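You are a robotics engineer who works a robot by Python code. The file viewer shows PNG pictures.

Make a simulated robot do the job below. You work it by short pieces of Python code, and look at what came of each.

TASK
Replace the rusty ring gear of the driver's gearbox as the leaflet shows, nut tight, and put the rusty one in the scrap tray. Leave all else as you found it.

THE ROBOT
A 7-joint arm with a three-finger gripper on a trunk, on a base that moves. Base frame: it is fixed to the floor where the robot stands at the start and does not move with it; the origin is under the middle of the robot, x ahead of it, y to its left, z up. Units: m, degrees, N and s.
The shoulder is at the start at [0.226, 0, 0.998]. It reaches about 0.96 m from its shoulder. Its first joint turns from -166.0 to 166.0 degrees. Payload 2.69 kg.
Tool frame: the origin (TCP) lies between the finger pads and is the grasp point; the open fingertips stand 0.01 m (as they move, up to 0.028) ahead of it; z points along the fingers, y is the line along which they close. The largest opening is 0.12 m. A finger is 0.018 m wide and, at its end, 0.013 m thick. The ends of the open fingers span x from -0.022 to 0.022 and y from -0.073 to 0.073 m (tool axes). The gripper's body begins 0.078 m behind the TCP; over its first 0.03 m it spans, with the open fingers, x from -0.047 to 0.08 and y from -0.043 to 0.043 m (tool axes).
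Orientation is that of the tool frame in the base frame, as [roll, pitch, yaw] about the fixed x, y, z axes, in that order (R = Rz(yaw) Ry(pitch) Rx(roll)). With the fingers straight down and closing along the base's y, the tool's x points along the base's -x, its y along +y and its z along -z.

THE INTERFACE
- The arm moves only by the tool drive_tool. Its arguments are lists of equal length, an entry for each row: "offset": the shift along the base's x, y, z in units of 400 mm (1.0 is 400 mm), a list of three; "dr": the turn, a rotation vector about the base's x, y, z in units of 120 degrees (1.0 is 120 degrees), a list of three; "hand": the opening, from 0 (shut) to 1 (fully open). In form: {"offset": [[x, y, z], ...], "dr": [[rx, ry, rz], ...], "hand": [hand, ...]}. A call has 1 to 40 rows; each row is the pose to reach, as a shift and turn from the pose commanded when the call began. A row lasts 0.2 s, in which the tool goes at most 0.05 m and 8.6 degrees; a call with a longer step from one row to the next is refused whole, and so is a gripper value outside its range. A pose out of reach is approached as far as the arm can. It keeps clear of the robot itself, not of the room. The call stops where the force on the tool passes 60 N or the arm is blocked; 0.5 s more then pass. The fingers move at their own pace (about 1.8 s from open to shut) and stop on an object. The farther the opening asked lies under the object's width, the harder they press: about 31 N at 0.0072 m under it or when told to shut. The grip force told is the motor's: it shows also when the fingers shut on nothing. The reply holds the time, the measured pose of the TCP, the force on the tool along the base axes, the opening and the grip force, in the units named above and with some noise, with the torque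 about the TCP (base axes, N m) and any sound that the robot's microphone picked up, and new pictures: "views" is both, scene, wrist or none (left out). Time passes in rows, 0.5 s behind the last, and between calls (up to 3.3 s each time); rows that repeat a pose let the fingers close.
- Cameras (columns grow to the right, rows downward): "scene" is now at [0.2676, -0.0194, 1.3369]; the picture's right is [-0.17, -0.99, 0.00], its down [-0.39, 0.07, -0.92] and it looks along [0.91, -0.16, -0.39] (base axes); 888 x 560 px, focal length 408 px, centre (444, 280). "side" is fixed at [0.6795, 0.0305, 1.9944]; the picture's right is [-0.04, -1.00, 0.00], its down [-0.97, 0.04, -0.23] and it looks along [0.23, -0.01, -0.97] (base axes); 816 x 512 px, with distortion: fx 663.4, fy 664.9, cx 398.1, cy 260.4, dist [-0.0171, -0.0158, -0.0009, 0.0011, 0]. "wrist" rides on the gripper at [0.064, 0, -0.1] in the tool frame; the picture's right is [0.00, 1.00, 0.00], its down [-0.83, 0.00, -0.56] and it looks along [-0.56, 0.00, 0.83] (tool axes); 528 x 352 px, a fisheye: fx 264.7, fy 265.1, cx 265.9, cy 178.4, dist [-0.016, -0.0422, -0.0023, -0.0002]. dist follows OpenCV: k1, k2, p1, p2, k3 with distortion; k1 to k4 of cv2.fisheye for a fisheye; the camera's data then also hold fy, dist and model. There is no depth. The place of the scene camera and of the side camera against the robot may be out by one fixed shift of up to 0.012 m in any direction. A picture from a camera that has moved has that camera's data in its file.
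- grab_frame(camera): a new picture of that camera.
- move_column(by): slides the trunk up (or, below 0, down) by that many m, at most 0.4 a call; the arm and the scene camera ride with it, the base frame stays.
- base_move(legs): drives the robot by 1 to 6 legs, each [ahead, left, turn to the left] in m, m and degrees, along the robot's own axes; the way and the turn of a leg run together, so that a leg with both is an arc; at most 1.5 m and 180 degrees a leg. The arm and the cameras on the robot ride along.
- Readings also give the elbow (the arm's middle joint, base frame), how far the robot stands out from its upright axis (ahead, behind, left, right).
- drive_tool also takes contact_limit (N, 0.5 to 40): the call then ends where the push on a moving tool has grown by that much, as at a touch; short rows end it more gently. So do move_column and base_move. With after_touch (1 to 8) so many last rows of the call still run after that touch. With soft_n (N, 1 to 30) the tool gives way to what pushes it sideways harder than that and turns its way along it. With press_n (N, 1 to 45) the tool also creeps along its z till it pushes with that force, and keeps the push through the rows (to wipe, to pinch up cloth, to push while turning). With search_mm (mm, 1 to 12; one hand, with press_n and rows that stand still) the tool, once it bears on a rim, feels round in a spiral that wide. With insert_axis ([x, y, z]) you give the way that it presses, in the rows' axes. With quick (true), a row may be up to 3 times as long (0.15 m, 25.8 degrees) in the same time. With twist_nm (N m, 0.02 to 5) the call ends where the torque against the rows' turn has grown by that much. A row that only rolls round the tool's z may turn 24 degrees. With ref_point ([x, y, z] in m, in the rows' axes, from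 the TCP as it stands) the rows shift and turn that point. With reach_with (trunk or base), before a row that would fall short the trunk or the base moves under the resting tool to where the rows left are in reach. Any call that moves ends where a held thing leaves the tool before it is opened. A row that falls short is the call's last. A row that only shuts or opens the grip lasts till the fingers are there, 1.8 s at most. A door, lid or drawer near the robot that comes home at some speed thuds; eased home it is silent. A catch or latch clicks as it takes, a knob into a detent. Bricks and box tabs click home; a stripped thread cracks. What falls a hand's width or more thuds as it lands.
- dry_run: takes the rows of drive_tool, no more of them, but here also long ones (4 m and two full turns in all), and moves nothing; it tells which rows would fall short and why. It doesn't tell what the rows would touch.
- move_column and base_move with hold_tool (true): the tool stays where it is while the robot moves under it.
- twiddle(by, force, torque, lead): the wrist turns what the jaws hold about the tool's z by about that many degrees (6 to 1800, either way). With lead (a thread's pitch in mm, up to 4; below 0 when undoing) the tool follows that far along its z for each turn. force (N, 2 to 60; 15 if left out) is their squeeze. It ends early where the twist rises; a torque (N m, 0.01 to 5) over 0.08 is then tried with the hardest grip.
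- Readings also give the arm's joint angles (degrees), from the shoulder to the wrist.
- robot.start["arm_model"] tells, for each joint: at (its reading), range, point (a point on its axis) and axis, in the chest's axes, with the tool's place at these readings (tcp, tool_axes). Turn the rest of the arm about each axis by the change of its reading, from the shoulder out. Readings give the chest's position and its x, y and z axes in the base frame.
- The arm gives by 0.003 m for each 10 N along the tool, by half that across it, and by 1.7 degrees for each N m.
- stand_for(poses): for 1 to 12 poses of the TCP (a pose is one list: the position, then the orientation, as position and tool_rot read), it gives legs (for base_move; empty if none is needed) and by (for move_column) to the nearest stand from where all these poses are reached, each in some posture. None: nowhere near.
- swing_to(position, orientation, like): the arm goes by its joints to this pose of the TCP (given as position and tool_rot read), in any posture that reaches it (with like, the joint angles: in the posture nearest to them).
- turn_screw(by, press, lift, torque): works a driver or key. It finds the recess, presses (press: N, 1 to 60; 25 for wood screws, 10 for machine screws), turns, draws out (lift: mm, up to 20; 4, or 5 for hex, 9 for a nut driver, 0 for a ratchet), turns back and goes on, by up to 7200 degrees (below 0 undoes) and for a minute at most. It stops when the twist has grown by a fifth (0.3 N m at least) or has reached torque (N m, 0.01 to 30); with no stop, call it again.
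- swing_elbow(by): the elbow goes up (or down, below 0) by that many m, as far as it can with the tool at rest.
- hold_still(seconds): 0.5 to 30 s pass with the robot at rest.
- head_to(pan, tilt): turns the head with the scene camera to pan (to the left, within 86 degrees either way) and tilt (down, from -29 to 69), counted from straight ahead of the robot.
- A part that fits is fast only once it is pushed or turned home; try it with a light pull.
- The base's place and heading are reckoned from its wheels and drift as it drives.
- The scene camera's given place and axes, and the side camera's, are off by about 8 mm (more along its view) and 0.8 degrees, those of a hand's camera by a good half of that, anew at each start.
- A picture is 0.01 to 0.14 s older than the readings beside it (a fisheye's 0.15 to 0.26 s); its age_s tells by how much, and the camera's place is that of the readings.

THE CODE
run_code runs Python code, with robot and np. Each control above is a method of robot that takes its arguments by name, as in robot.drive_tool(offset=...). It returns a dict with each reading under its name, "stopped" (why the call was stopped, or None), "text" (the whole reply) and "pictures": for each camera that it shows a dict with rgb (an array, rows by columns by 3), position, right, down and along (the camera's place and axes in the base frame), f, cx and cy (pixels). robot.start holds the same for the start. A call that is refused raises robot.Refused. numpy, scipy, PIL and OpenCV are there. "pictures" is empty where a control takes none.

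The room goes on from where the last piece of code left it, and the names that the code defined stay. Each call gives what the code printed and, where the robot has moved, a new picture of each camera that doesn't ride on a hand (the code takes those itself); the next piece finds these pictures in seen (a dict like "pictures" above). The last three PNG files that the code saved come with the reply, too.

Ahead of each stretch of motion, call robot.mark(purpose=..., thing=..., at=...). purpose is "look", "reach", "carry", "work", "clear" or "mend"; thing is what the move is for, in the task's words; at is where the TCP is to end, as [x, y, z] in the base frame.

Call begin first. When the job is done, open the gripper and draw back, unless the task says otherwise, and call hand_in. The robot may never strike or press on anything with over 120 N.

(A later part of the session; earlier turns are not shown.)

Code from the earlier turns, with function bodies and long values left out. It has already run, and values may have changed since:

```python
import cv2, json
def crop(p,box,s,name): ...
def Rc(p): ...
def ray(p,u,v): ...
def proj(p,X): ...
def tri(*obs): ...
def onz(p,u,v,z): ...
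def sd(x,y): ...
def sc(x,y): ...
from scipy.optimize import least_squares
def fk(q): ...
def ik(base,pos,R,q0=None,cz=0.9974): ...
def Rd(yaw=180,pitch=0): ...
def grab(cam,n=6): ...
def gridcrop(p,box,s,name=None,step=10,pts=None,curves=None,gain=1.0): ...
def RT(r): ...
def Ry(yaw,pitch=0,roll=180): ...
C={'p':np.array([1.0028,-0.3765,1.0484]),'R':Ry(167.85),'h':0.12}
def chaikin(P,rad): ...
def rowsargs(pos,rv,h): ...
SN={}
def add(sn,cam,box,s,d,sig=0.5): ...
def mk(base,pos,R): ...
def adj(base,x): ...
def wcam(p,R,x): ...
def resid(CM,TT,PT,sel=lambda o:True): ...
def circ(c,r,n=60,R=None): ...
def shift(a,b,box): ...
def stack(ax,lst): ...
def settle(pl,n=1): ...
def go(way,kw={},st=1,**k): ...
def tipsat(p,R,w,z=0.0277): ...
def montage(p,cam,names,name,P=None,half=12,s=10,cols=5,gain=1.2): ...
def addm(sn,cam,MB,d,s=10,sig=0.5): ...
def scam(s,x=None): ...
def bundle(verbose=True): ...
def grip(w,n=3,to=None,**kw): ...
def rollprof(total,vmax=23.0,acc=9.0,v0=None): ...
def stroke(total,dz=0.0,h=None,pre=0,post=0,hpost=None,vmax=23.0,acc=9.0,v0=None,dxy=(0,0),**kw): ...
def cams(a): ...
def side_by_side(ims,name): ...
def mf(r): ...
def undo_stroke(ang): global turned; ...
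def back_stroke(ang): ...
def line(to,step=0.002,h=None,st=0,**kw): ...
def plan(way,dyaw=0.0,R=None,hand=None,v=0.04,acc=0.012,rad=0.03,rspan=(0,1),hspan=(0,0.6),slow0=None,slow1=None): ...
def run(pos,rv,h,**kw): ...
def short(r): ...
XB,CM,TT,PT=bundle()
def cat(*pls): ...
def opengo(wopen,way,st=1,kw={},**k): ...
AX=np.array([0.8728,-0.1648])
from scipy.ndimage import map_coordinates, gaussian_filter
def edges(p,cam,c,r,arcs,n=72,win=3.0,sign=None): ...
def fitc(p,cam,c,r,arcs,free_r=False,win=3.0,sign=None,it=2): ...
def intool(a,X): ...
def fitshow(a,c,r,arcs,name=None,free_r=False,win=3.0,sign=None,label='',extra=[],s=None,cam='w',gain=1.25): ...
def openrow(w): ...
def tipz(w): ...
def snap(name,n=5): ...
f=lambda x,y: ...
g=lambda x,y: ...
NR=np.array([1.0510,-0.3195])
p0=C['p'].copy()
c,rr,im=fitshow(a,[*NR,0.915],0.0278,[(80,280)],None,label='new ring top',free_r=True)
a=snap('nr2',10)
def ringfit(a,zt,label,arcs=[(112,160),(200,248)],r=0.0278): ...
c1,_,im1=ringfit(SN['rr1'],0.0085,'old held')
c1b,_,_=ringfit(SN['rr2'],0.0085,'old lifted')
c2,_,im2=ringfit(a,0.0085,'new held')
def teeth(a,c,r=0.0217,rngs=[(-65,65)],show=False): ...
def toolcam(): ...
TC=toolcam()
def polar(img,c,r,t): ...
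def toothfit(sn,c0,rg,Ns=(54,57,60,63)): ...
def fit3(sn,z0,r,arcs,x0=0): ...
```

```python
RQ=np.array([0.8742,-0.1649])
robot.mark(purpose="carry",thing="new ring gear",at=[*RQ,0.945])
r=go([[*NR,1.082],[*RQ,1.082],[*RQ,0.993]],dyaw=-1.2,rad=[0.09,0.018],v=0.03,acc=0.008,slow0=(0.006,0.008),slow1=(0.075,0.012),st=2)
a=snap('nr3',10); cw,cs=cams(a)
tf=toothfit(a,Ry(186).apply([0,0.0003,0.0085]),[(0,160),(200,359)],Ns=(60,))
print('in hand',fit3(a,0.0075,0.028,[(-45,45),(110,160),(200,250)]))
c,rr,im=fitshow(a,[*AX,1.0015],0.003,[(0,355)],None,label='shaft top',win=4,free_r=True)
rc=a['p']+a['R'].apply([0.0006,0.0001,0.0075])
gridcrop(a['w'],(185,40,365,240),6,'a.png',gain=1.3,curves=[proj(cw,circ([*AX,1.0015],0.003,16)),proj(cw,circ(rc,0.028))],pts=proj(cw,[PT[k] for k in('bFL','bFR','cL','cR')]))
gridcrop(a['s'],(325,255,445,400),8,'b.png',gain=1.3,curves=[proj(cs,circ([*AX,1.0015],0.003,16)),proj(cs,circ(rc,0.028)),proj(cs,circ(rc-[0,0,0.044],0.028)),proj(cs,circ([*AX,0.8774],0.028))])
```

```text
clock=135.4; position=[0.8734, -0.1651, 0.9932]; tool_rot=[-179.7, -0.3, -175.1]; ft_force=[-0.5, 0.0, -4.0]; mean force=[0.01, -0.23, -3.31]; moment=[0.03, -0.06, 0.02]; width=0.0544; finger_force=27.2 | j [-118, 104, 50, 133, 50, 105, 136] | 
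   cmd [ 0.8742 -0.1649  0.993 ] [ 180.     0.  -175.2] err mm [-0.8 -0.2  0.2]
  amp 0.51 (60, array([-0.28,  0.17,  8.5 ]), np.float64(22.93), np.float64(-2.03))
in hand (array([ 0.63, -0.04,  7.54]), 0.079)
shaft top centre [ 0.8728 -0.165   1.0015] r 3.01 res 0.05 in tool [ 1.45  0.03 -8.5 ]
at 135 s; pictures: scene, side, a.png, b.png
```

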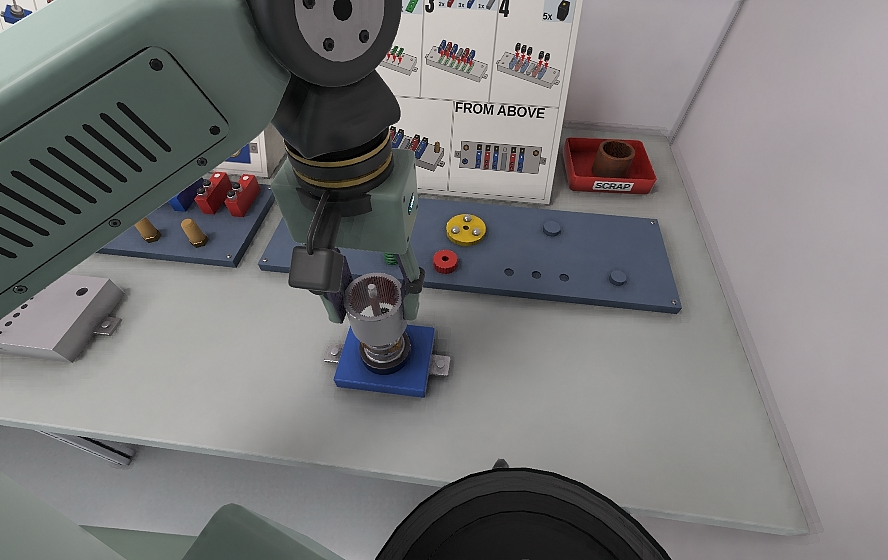

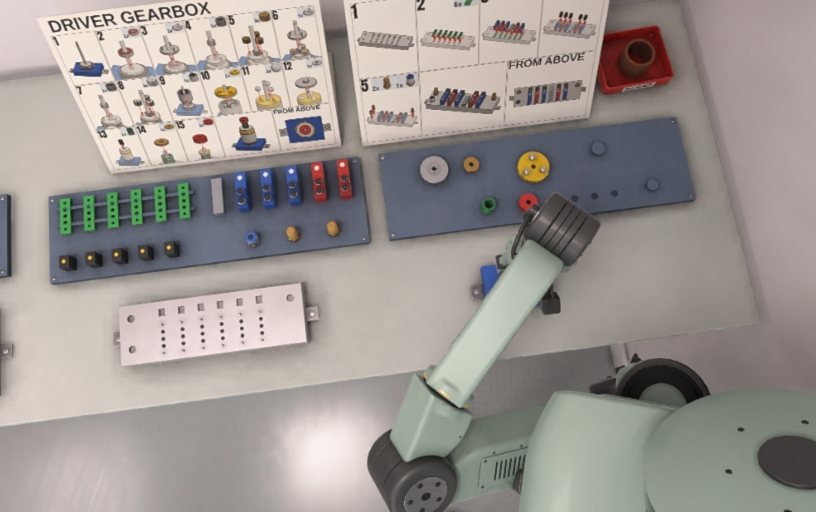

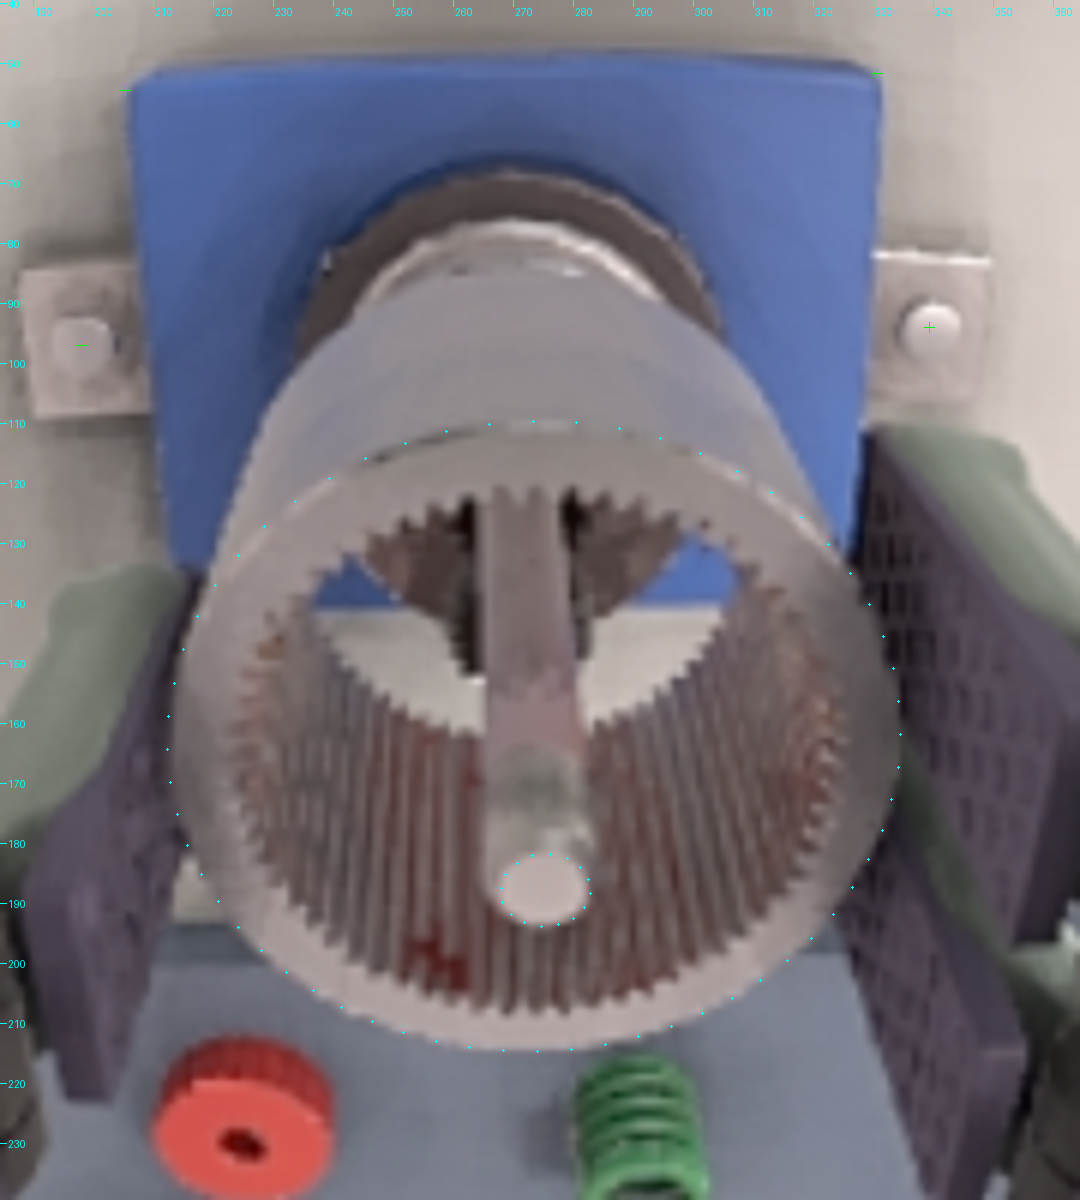

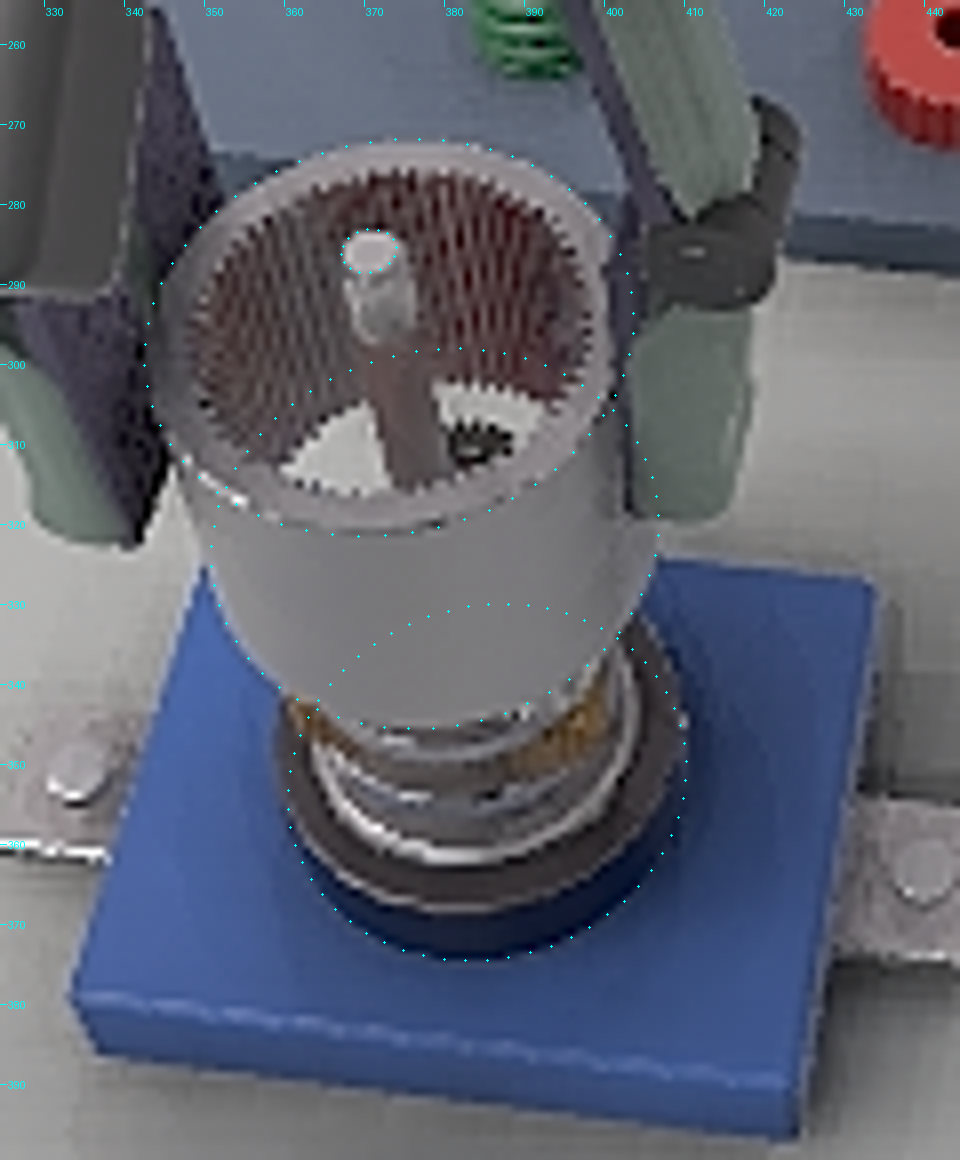

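```python
RQ=np.array([0.8735,-0.1649])
robot.mark(purpose="carry",thing="new ring gear",at=[*RQ,0.9445])
zs=np.r_[np.arange(0.992,0.984,-0.0015),np.arange(0.982,0.9395,-0.003)]
pos=np.array([[*RQ,z] for z in zs])
r=run(pos,np.zeros((len(pos),3)),[C['h']]*len(pos),contact_limit=4)
a=snap('nr4',6); cw,cs=cams(a)
print('in hand',fit3(a,0.0075,0.028,[(-45,45),(110,160),(200,250)]))
gridcrop(a['w'],(185,60,365,260),6,'a.png',gain=1.3)
gridcrop(a['s'],(325,255,445,400),8,'b.png',gain=1.3)
```

```text
clock=140.2; position=[0.8732, -0.1658, 0.9446]; tool_rot=[-180.0, 0.0, -175.0]; ft_force=[0.8, -0.4, -2.8]; moment=[-0.01, -0.03, -0.02]; width=0.0544; finger_force=26.7 | j [-118, 99, 55, 139, 56, 103, 135] | stopped in row 21: the force on the tool changed by as much as was asked; the commanded pose now lies on the row's line, as far along as the tool got
   cmd [ 0.8735 -0.1649  0.9446] [ 180.     0.  -175.2] err mm [-0.3 -0.9 -0. ]
in hand (array([ 0.73, -0.04,  7.52]), 0.08)
at 140 s; pictures: scene, side, a.png, b.png
```

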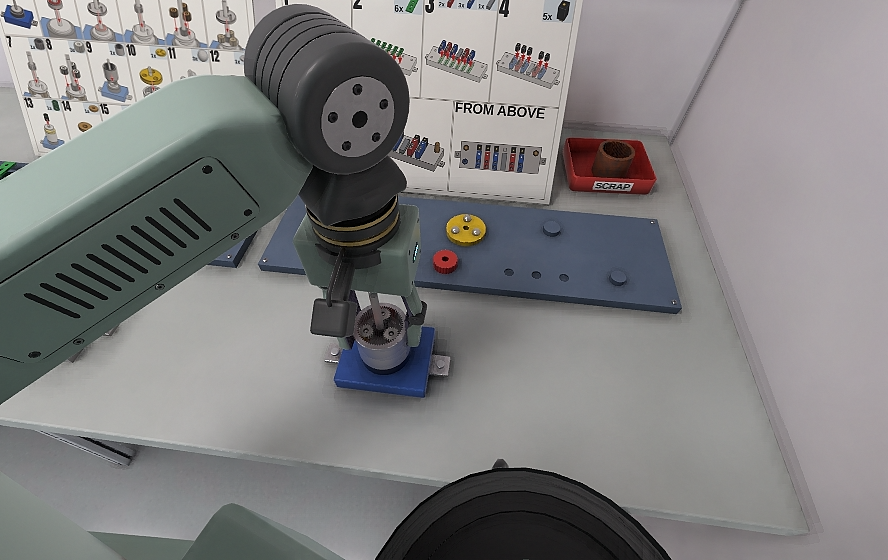

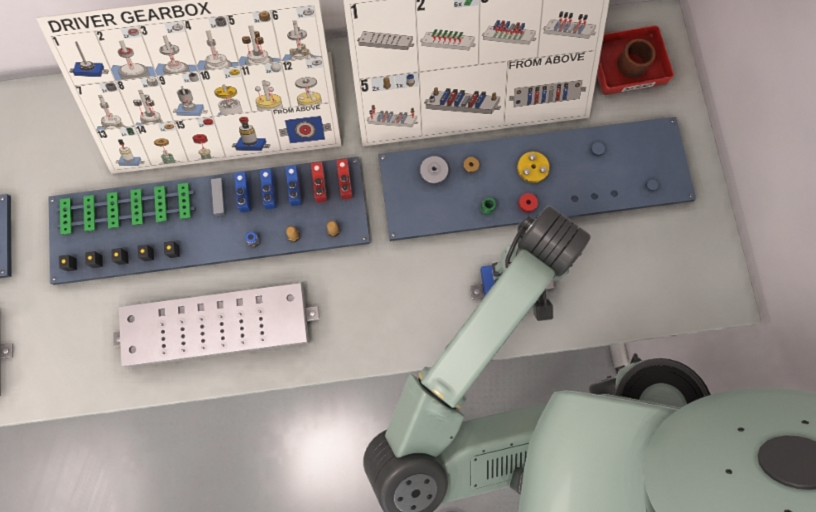

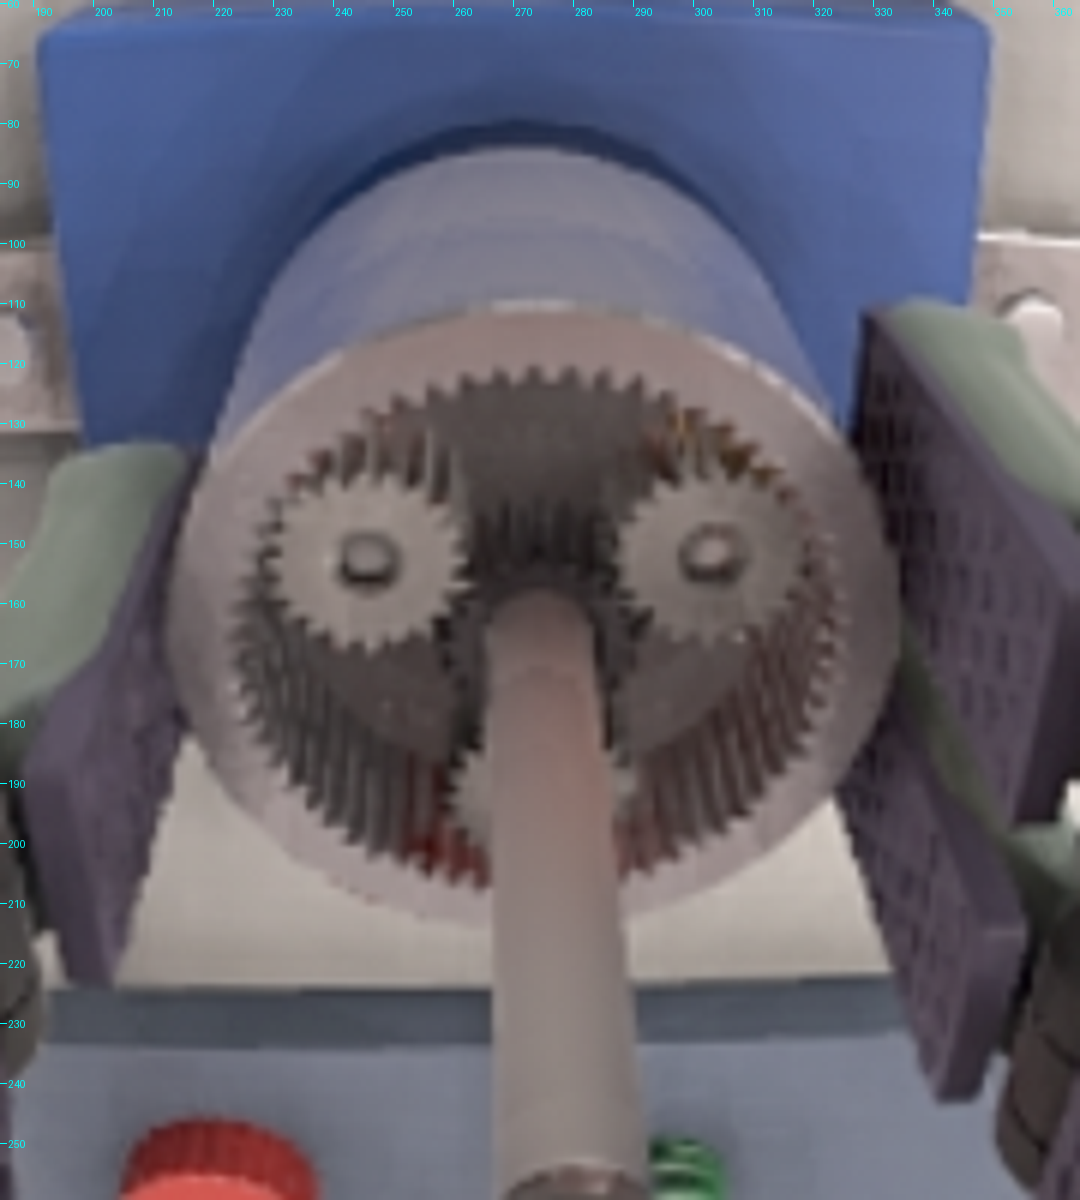

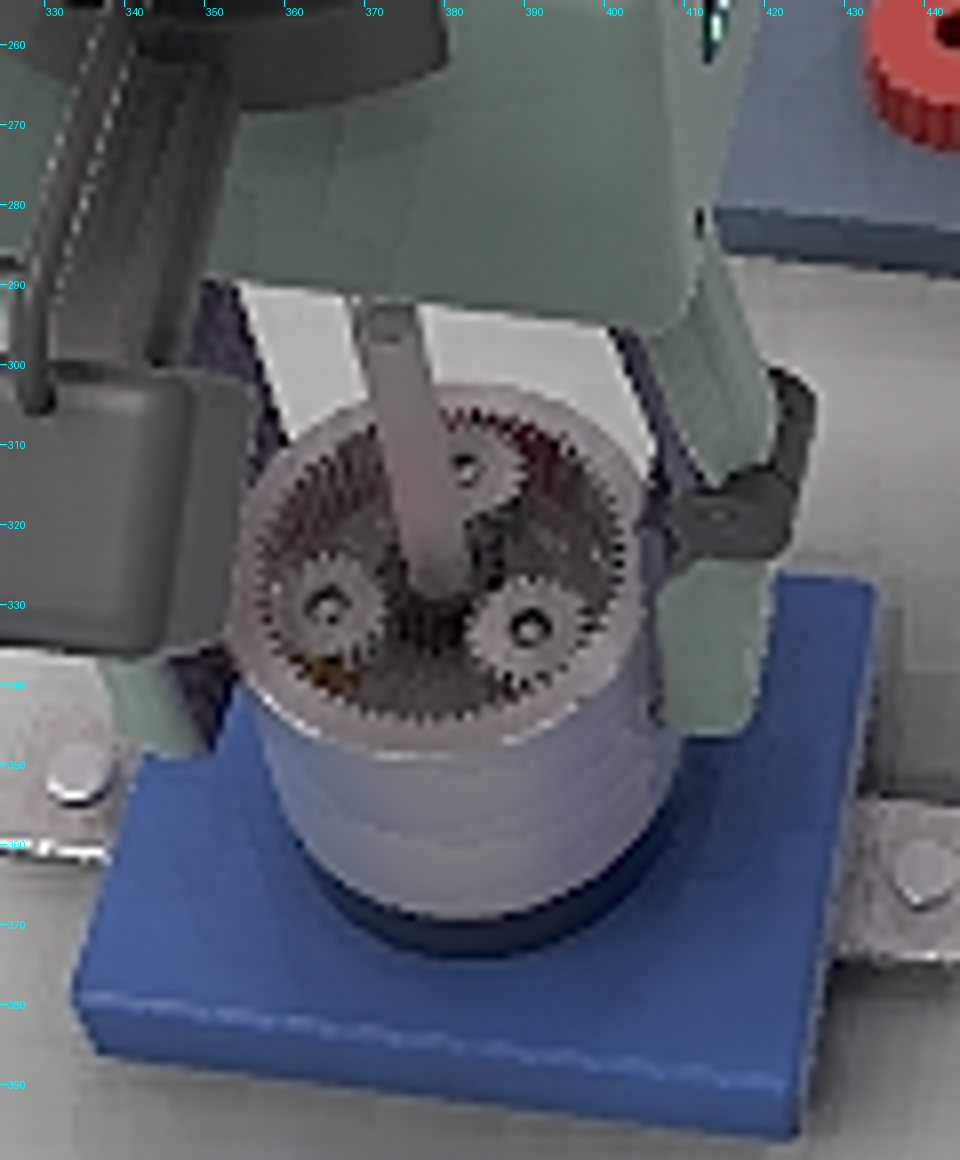

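```python
robot.mark(purpose="carry",thing="new ring gear",at=[*RQ,0.9435])
r=line(C['p']-[0,0,0.0025],step=0.0013,st=2)
robot.mark(purpose="clear",thing="new ring gear",at=list(C['p']))
r=openrow(0.069)
a=snap('nr5',6)
side_by_side([gridcrop(SN[k]['s'],(345,290,420,385),9,gain=1.3) for k in('rr0','nr5')],'c.png')
YG=np.array([1.0854,-0.2147])
robot.mark(purpose="reach",thing="yellow ball disc",at=[*YG,0.9025])
r=go([[*RQ,1.062],[*YG,1.04],[*YG,0.921]],dyaw=1.2,rad=[0.025,0.08],v=0.035,acc=0.009,slow0=(0.02,0.012),slow1=(0.006,0.006),st=2)
a=snap('yd5'); cw,cs=cams(a)
c,rr,im=fitshow(a,[*YG,0.881],0.0278,[(80,280)],'a.png',label='disc',free_r=True)
gridcrop(a['s'],(335,270,435,385),9,'b.png',gain=1.3)
```

```text
clock=141.0; position=[0.8733, -0.1658, 0.9445]; tool_rot=[-180.0, -0.1, -175.0]; ft_force=[-0.2, -0.7, 2.3]; mean force=[0.03, -0.24, 3.18]; moment=[0.09, 0.03, 0.03]; width=0.0544; finger_force=27.0 | j [-118, 99, 55, 139, 57, 103, 135] | 
   cmd [ 0.8735 -0.1649  0.9421] [ 180.     0.  -175.2] err mm [-0.2 -0.9  2.4]
clock=142.0; position=[0.8733, -0.1658, 0.9446]; tool_rot=[-180.0, -0.1, -175.0]; ft_force=[-0.2, 0.1, 0.0]; mean force=[0.14, 0.19, -1.1]; moment=[0.0, 0.01, 0.02]; width=0.0692; finger_force=0.1 | j [-118, 99, 55, 139, 56, 103, 135] | 
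   cmd [ 0.8735 -0.1649  0.9421] [ 180.     0.  -175.2] err mm [-0.2 -0.9  2.5]
clock=145.9; position=[1.0855, -0.2159, 0.9205]; tool_rot=[-179.9, 0.0, -174.0]; ft_force=[-0.1, -0.2, -0.1]; mean force=[0.49, -0.17, 0.32]; moment=[-0.01, 0.02, 0.01]; width=0.0692; finger_force=0.1 | j [-83, 104, 75, 111, 70, 97, 130] | 
   cmd [ 1.0854 -0.2147  0.921 ] [ 180.    0. -174.] err mm [ 0.1 -1.2 -0.5]
disc centre [ 1.0855 -0.215   0.881 ] r 27.82 res 0.13 in tool [-0.11 -0.35 40.  ]
at 146 s; pictures: scene, side, c.png, a.png, b.png
```

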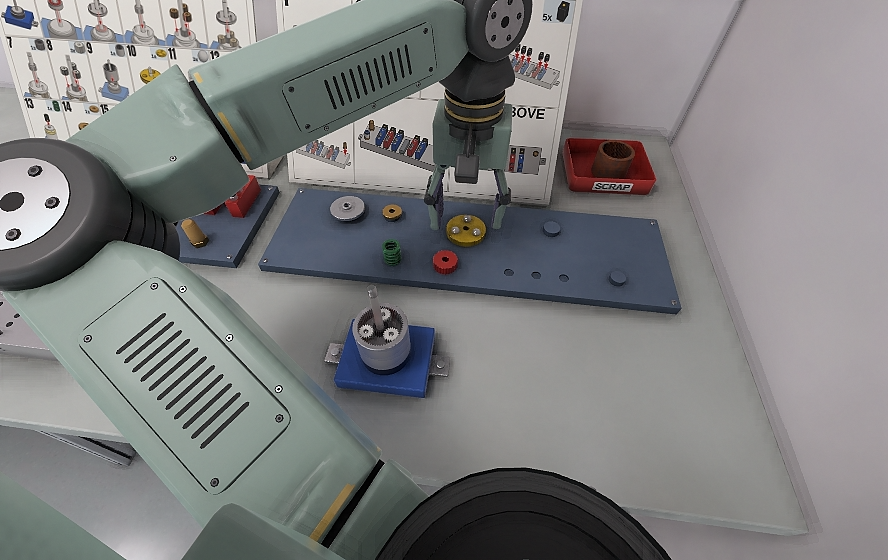

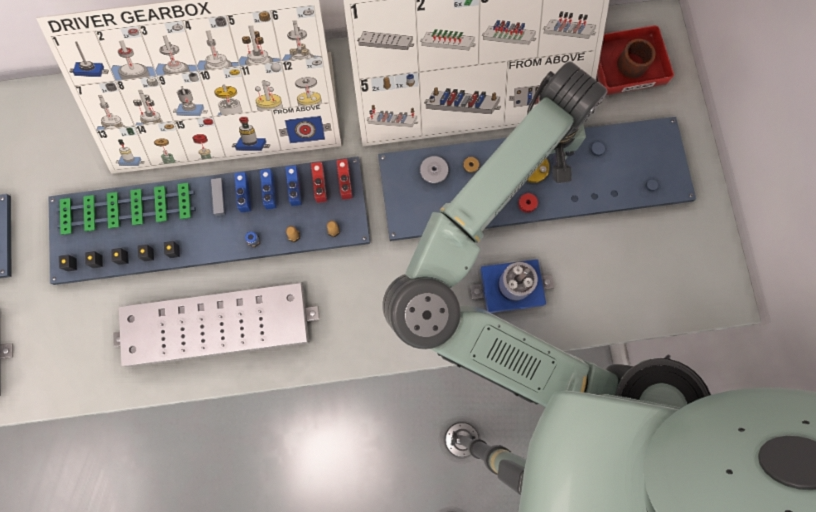

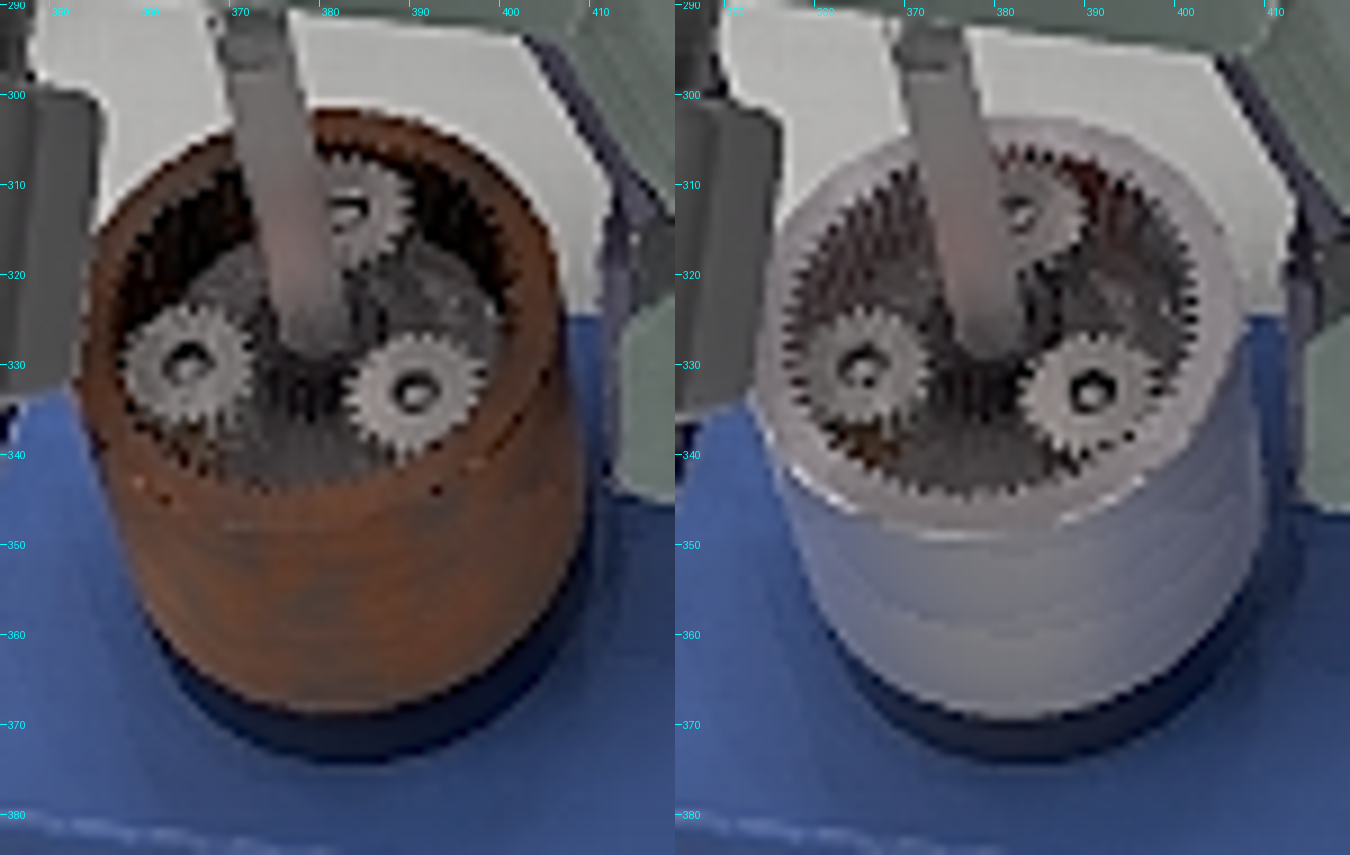

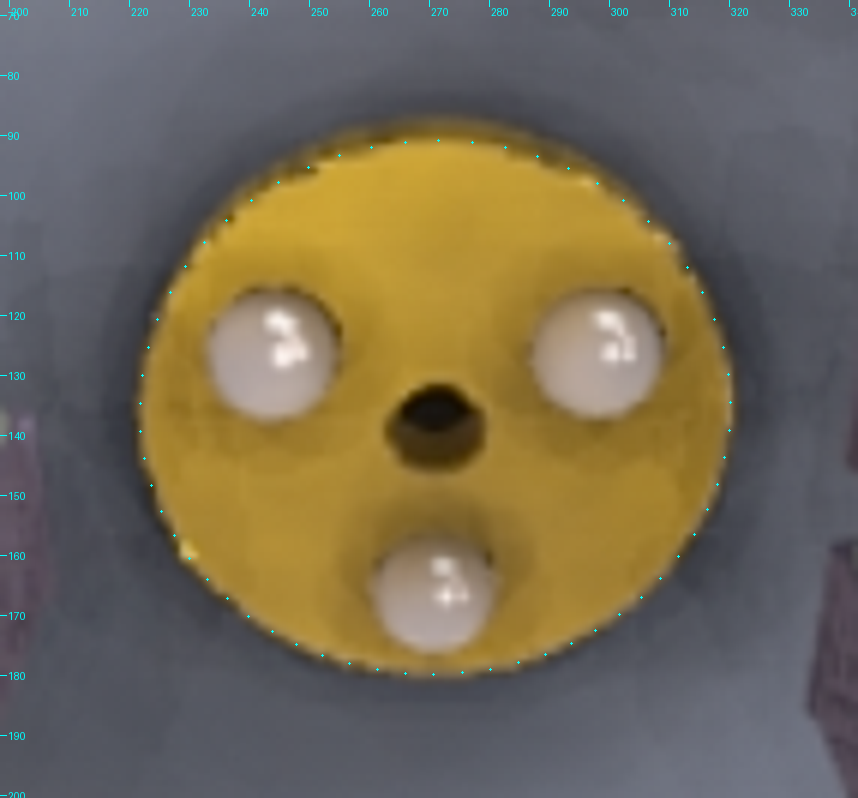

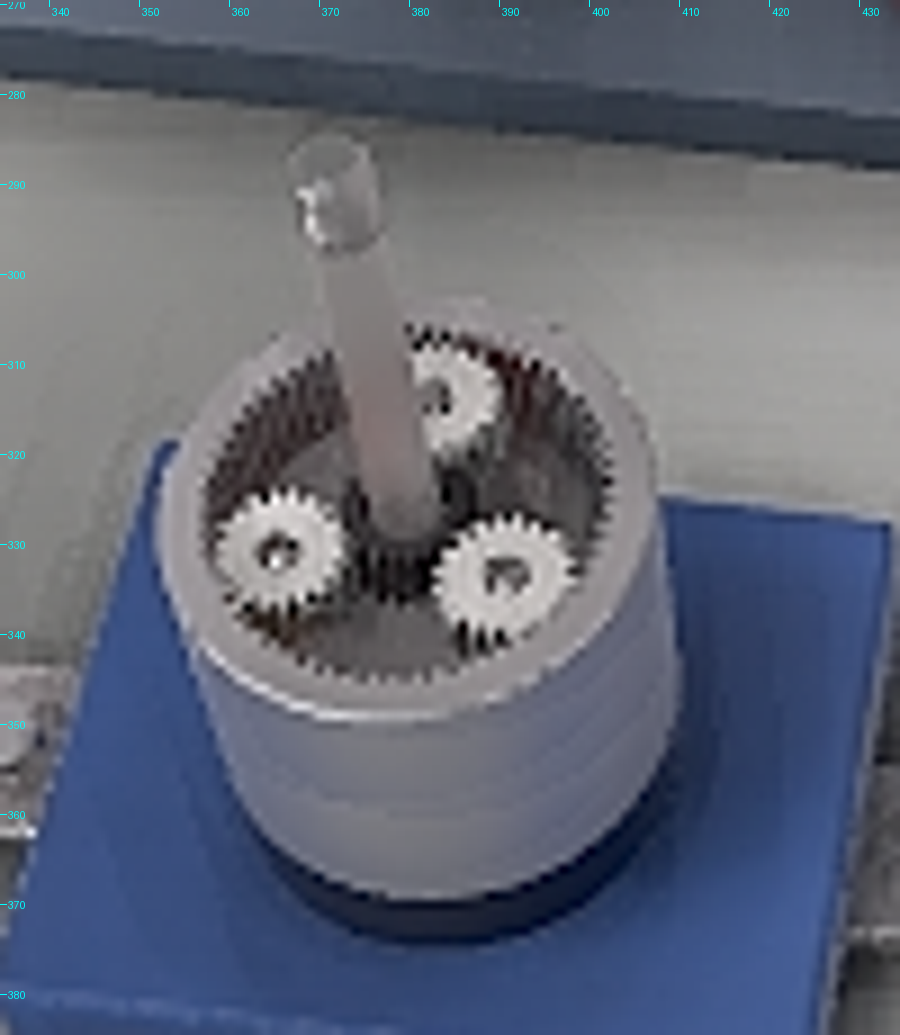

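```python
YG=np.array([1.0855,-0.2153])
robot.mark(purpose="reach",thing="yellow ball disc",at=[*YG,0.9025])
r=go([[*YG,0.9025]],v=0.007,acc=0.004,st=0)
r=grip(0.0495,n=4)
a=snap('yd6')
def inhand(a,zt,r,arcs=[(120,160),(200,240)],label='in hand',**k):
    c,rr,im=fitshow(a,a['p']+a['R'].apply([0,0.0004,zt]),r,arcs,None,label=label,**k); return intool(a,c),im
t0,_=inhand(SN['yd2'],0.0215,0.0278,label='ref at pick-off'); t1,im=inhand(a,0.0215,0.0278,arcs=[(120,240)],s=5)
print(fit3(SN['yd3'],0.0215,0.0278,[(-50,50),(120,240)]),fit3(a,0.0215,0.0278,[(-50,50),(120,240)]))
assert r['finger_force']>10 and r['width']>0.052
Q=np.array([0.8728,-0.1652])
robot.mark(purpose="carry",thing="yellow ball disc",at=[*Q,0.968])
r=go([[*YG,1.062],[*Q,1.062],[*Q,1.036]],rad=[0.08,0.016],v=0.03,acc=0.007,slow0=(0.004,0.005),slow1=(0.010,0.005),st=2)
a=snap('yd7',8); cw,cs=cams(a)
t2,im=inhand(a,0.0215,0.0278,arcs=[(120,240)],s=5)
gridcrop(a['w'],(195,20,355,210),6,'a.png',gain=1.3,curves=[proj(cw,circ([*AX,1.0015],0.003,16)),proj(cw,circ([*AX,0.937],0.028))],pts=proj(cw,[PT[k] for k in('bFL','bFR','cL','cR')]))
gridcrop(a['s'],(315,225,445,380),8,'b.png',gain=1.3,curves=[proj(cs,circ([*AX,1.0015],0.003,16)),proj(cs,circ(a['p']+a['R'].apply(t2/1000),0.0278))])
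```

```text
clock=147.1; position=[1.086, -0.216, 0.9032]; tool_rot=[-179.9, 0.0, -174.0]; ft_force=[0.3, 0.0, -0.5]; moment=[-0.03, 0.0, 0.0]; width=0.0692; finger_force=0.0 | j [-83, 103, 77, 112, 72, 96, 130] | 
   cmd [ 1.0855 -0.2153  0.9025] [ 180.    0. -174.] err mm [ 0.5 -0.7  0.7]
clock=148.7; position=[1.086, -0.216, 0.9032]; tool_rot=[-180.0, 0.0, -174.1]; ft_force=[-0.4, 0.1, -0.2]; mean force=[0.04, -0.13, -0.1]; moment=[0.03, -0.01, 0.02]; width=0.0549; finger_force=17.7 | j [-83, 103, 77, 112, 72, 96, 130] | 
   cmd [ 1.0855 -0.2153  0.9025] [ 180.    0. -174.] err mm [ 0.5 -0.7  0.7]
ref at pick-off centre [ 0.8717 -0.1647  0.9585] r 27.8 res 0.05 in tool [ 0.65  0.34 21.5 ]
in hand centre [ 1.0857 -0.2147  0.881 ] r 27.8 res 0.11 in tool [-0.29  0.53 21.5 ]
(array([-0.13,  0.43, 21.97]), 0.095) (array([ 0.12,  0.45, 20.99]), 0.082)
clock=153.0; position=[0.8724, -0.1656, 1.0366]; tool_rot=[-180.0, 0.0, -174.1]; ft_force=[-0.2, -0.4, -0.2]; mean force=[0.24, -0.47, -0.62]; moment=[-0.02, -0.02, 0.0]; width=0.0549; finger_force=18.1 | j [-118, 108, 46, 128, 46, 108, 136] | 
   cmd [ 0.8728 -0.1652  1.036 ] [ 180.    0. -174.] err mm [-0.4 -0.4  0.6]
in hand centre [ 0.8731 -0.1651  1.0145] r 27.8 res 0.13 in tool [-0.27  0.04 21.5 ]
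at 153 s; pictures: scene, side, a.png, b.png
```

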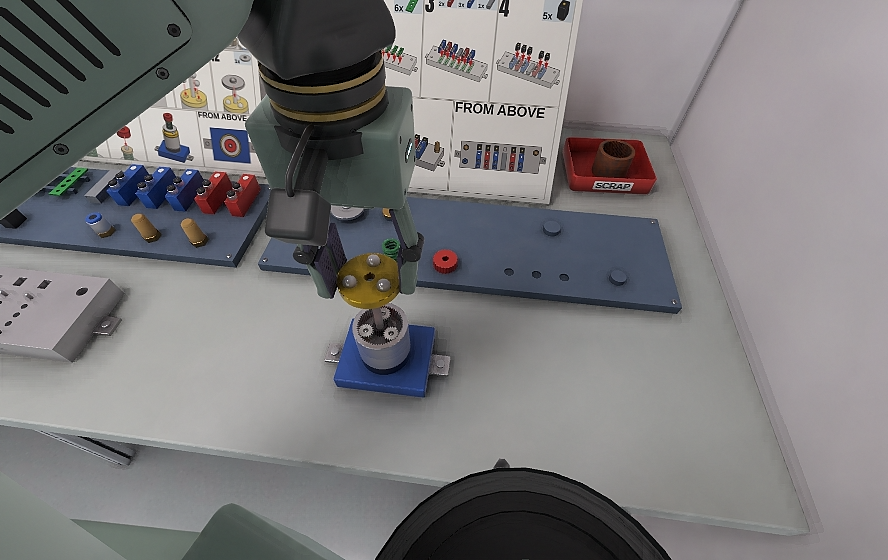

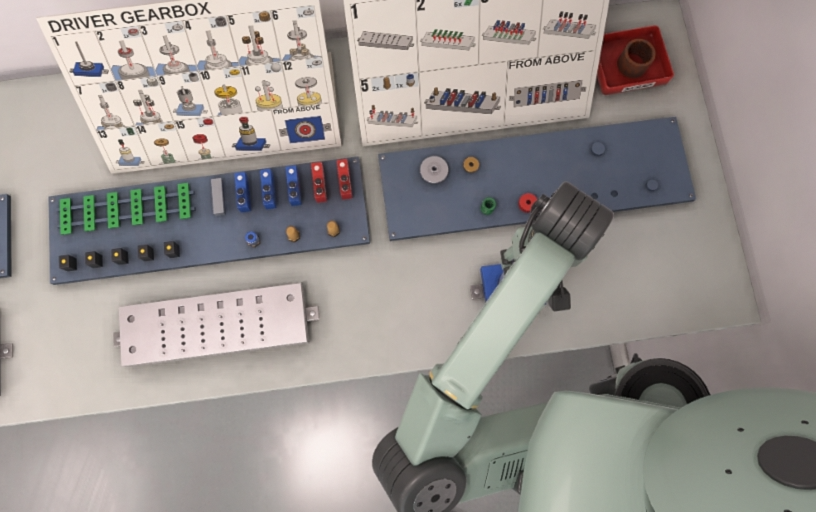

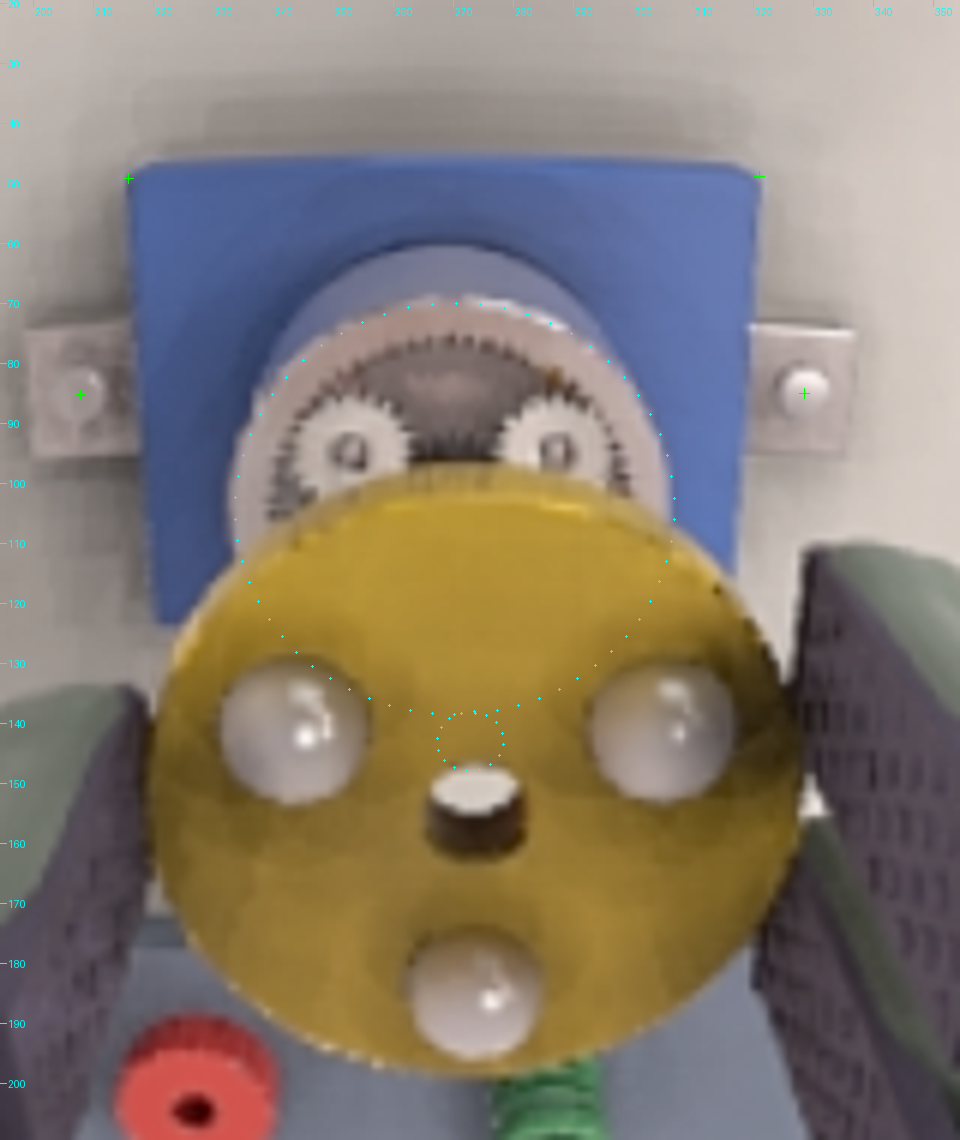

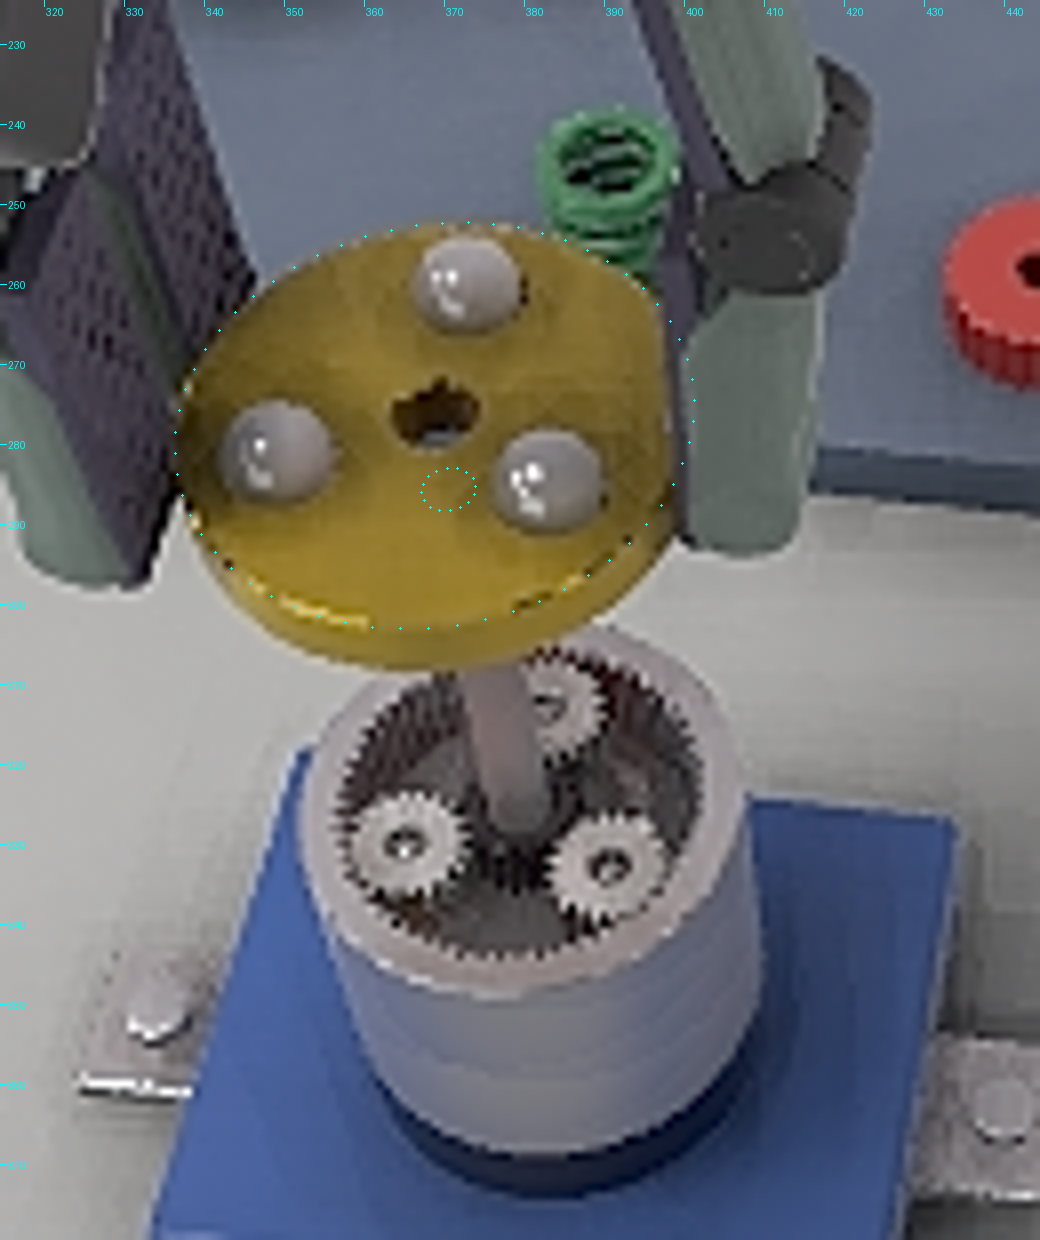

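```python
def thread_down(Q,zs,lim=3.5):
    pos=np.array([[*Q,z] for z in zs]); return run(pos,np.zeros((len(pos),3)),[C['h']]*len(pos),contact_limit=lim)
Q=np.array([0.8724,-0.1654])
robot.mark(purpose="carry",thing="yellow ball disc",at=[*Q,0.9675])
r=thread_down(Q,np.r_[np.arange(1.0345,1.026,-0.0015),np.arange(1.023,0.974,-0.0045),np.arange(0.972,0.9625,-0.002)])
a=snap('yd8',6); cw,cs=cams(a)
t2,im=inhand(a,0.0215,0.0278,s=5)
gridcrop(a['w'],(190,80,360,245),6,'a.png',gain=1.3)
side_by_side([gridcrop(SN[k]['s'],(335,275,425,385),8,gain=1.3) for k in('yd1','yd8')],'b.png')
```

```text
clock=158.1; position=[0.8736, -0.167, 0.9663]; tool_rot=[-180.0, 0.0, -174.0]; ft_force=[-1.1, 0.0, -0.2]; moment=[0.0, 0.03, 0.01]; width=0.0549; finger_force=18.0 | j [-118, 101, 52, 136, 53, 104, 134] | stopped in row 22: the force on the tool changed by as much as was asked; the commanded pose now lies on the row's line, as far along as the tool got
   cmd [ 0.8724 -0.1654  0.9663] [ 180.    0. -174.] err mm [ 1.2 -1.6  0. ]
in hand centre [ 0.8724 -0.165   0.9448] r 27.8 res 0.05 in tool [-0.03  0.44 21.5 ]
at 158 s; pictures: scene, side, a.png, b.png
```

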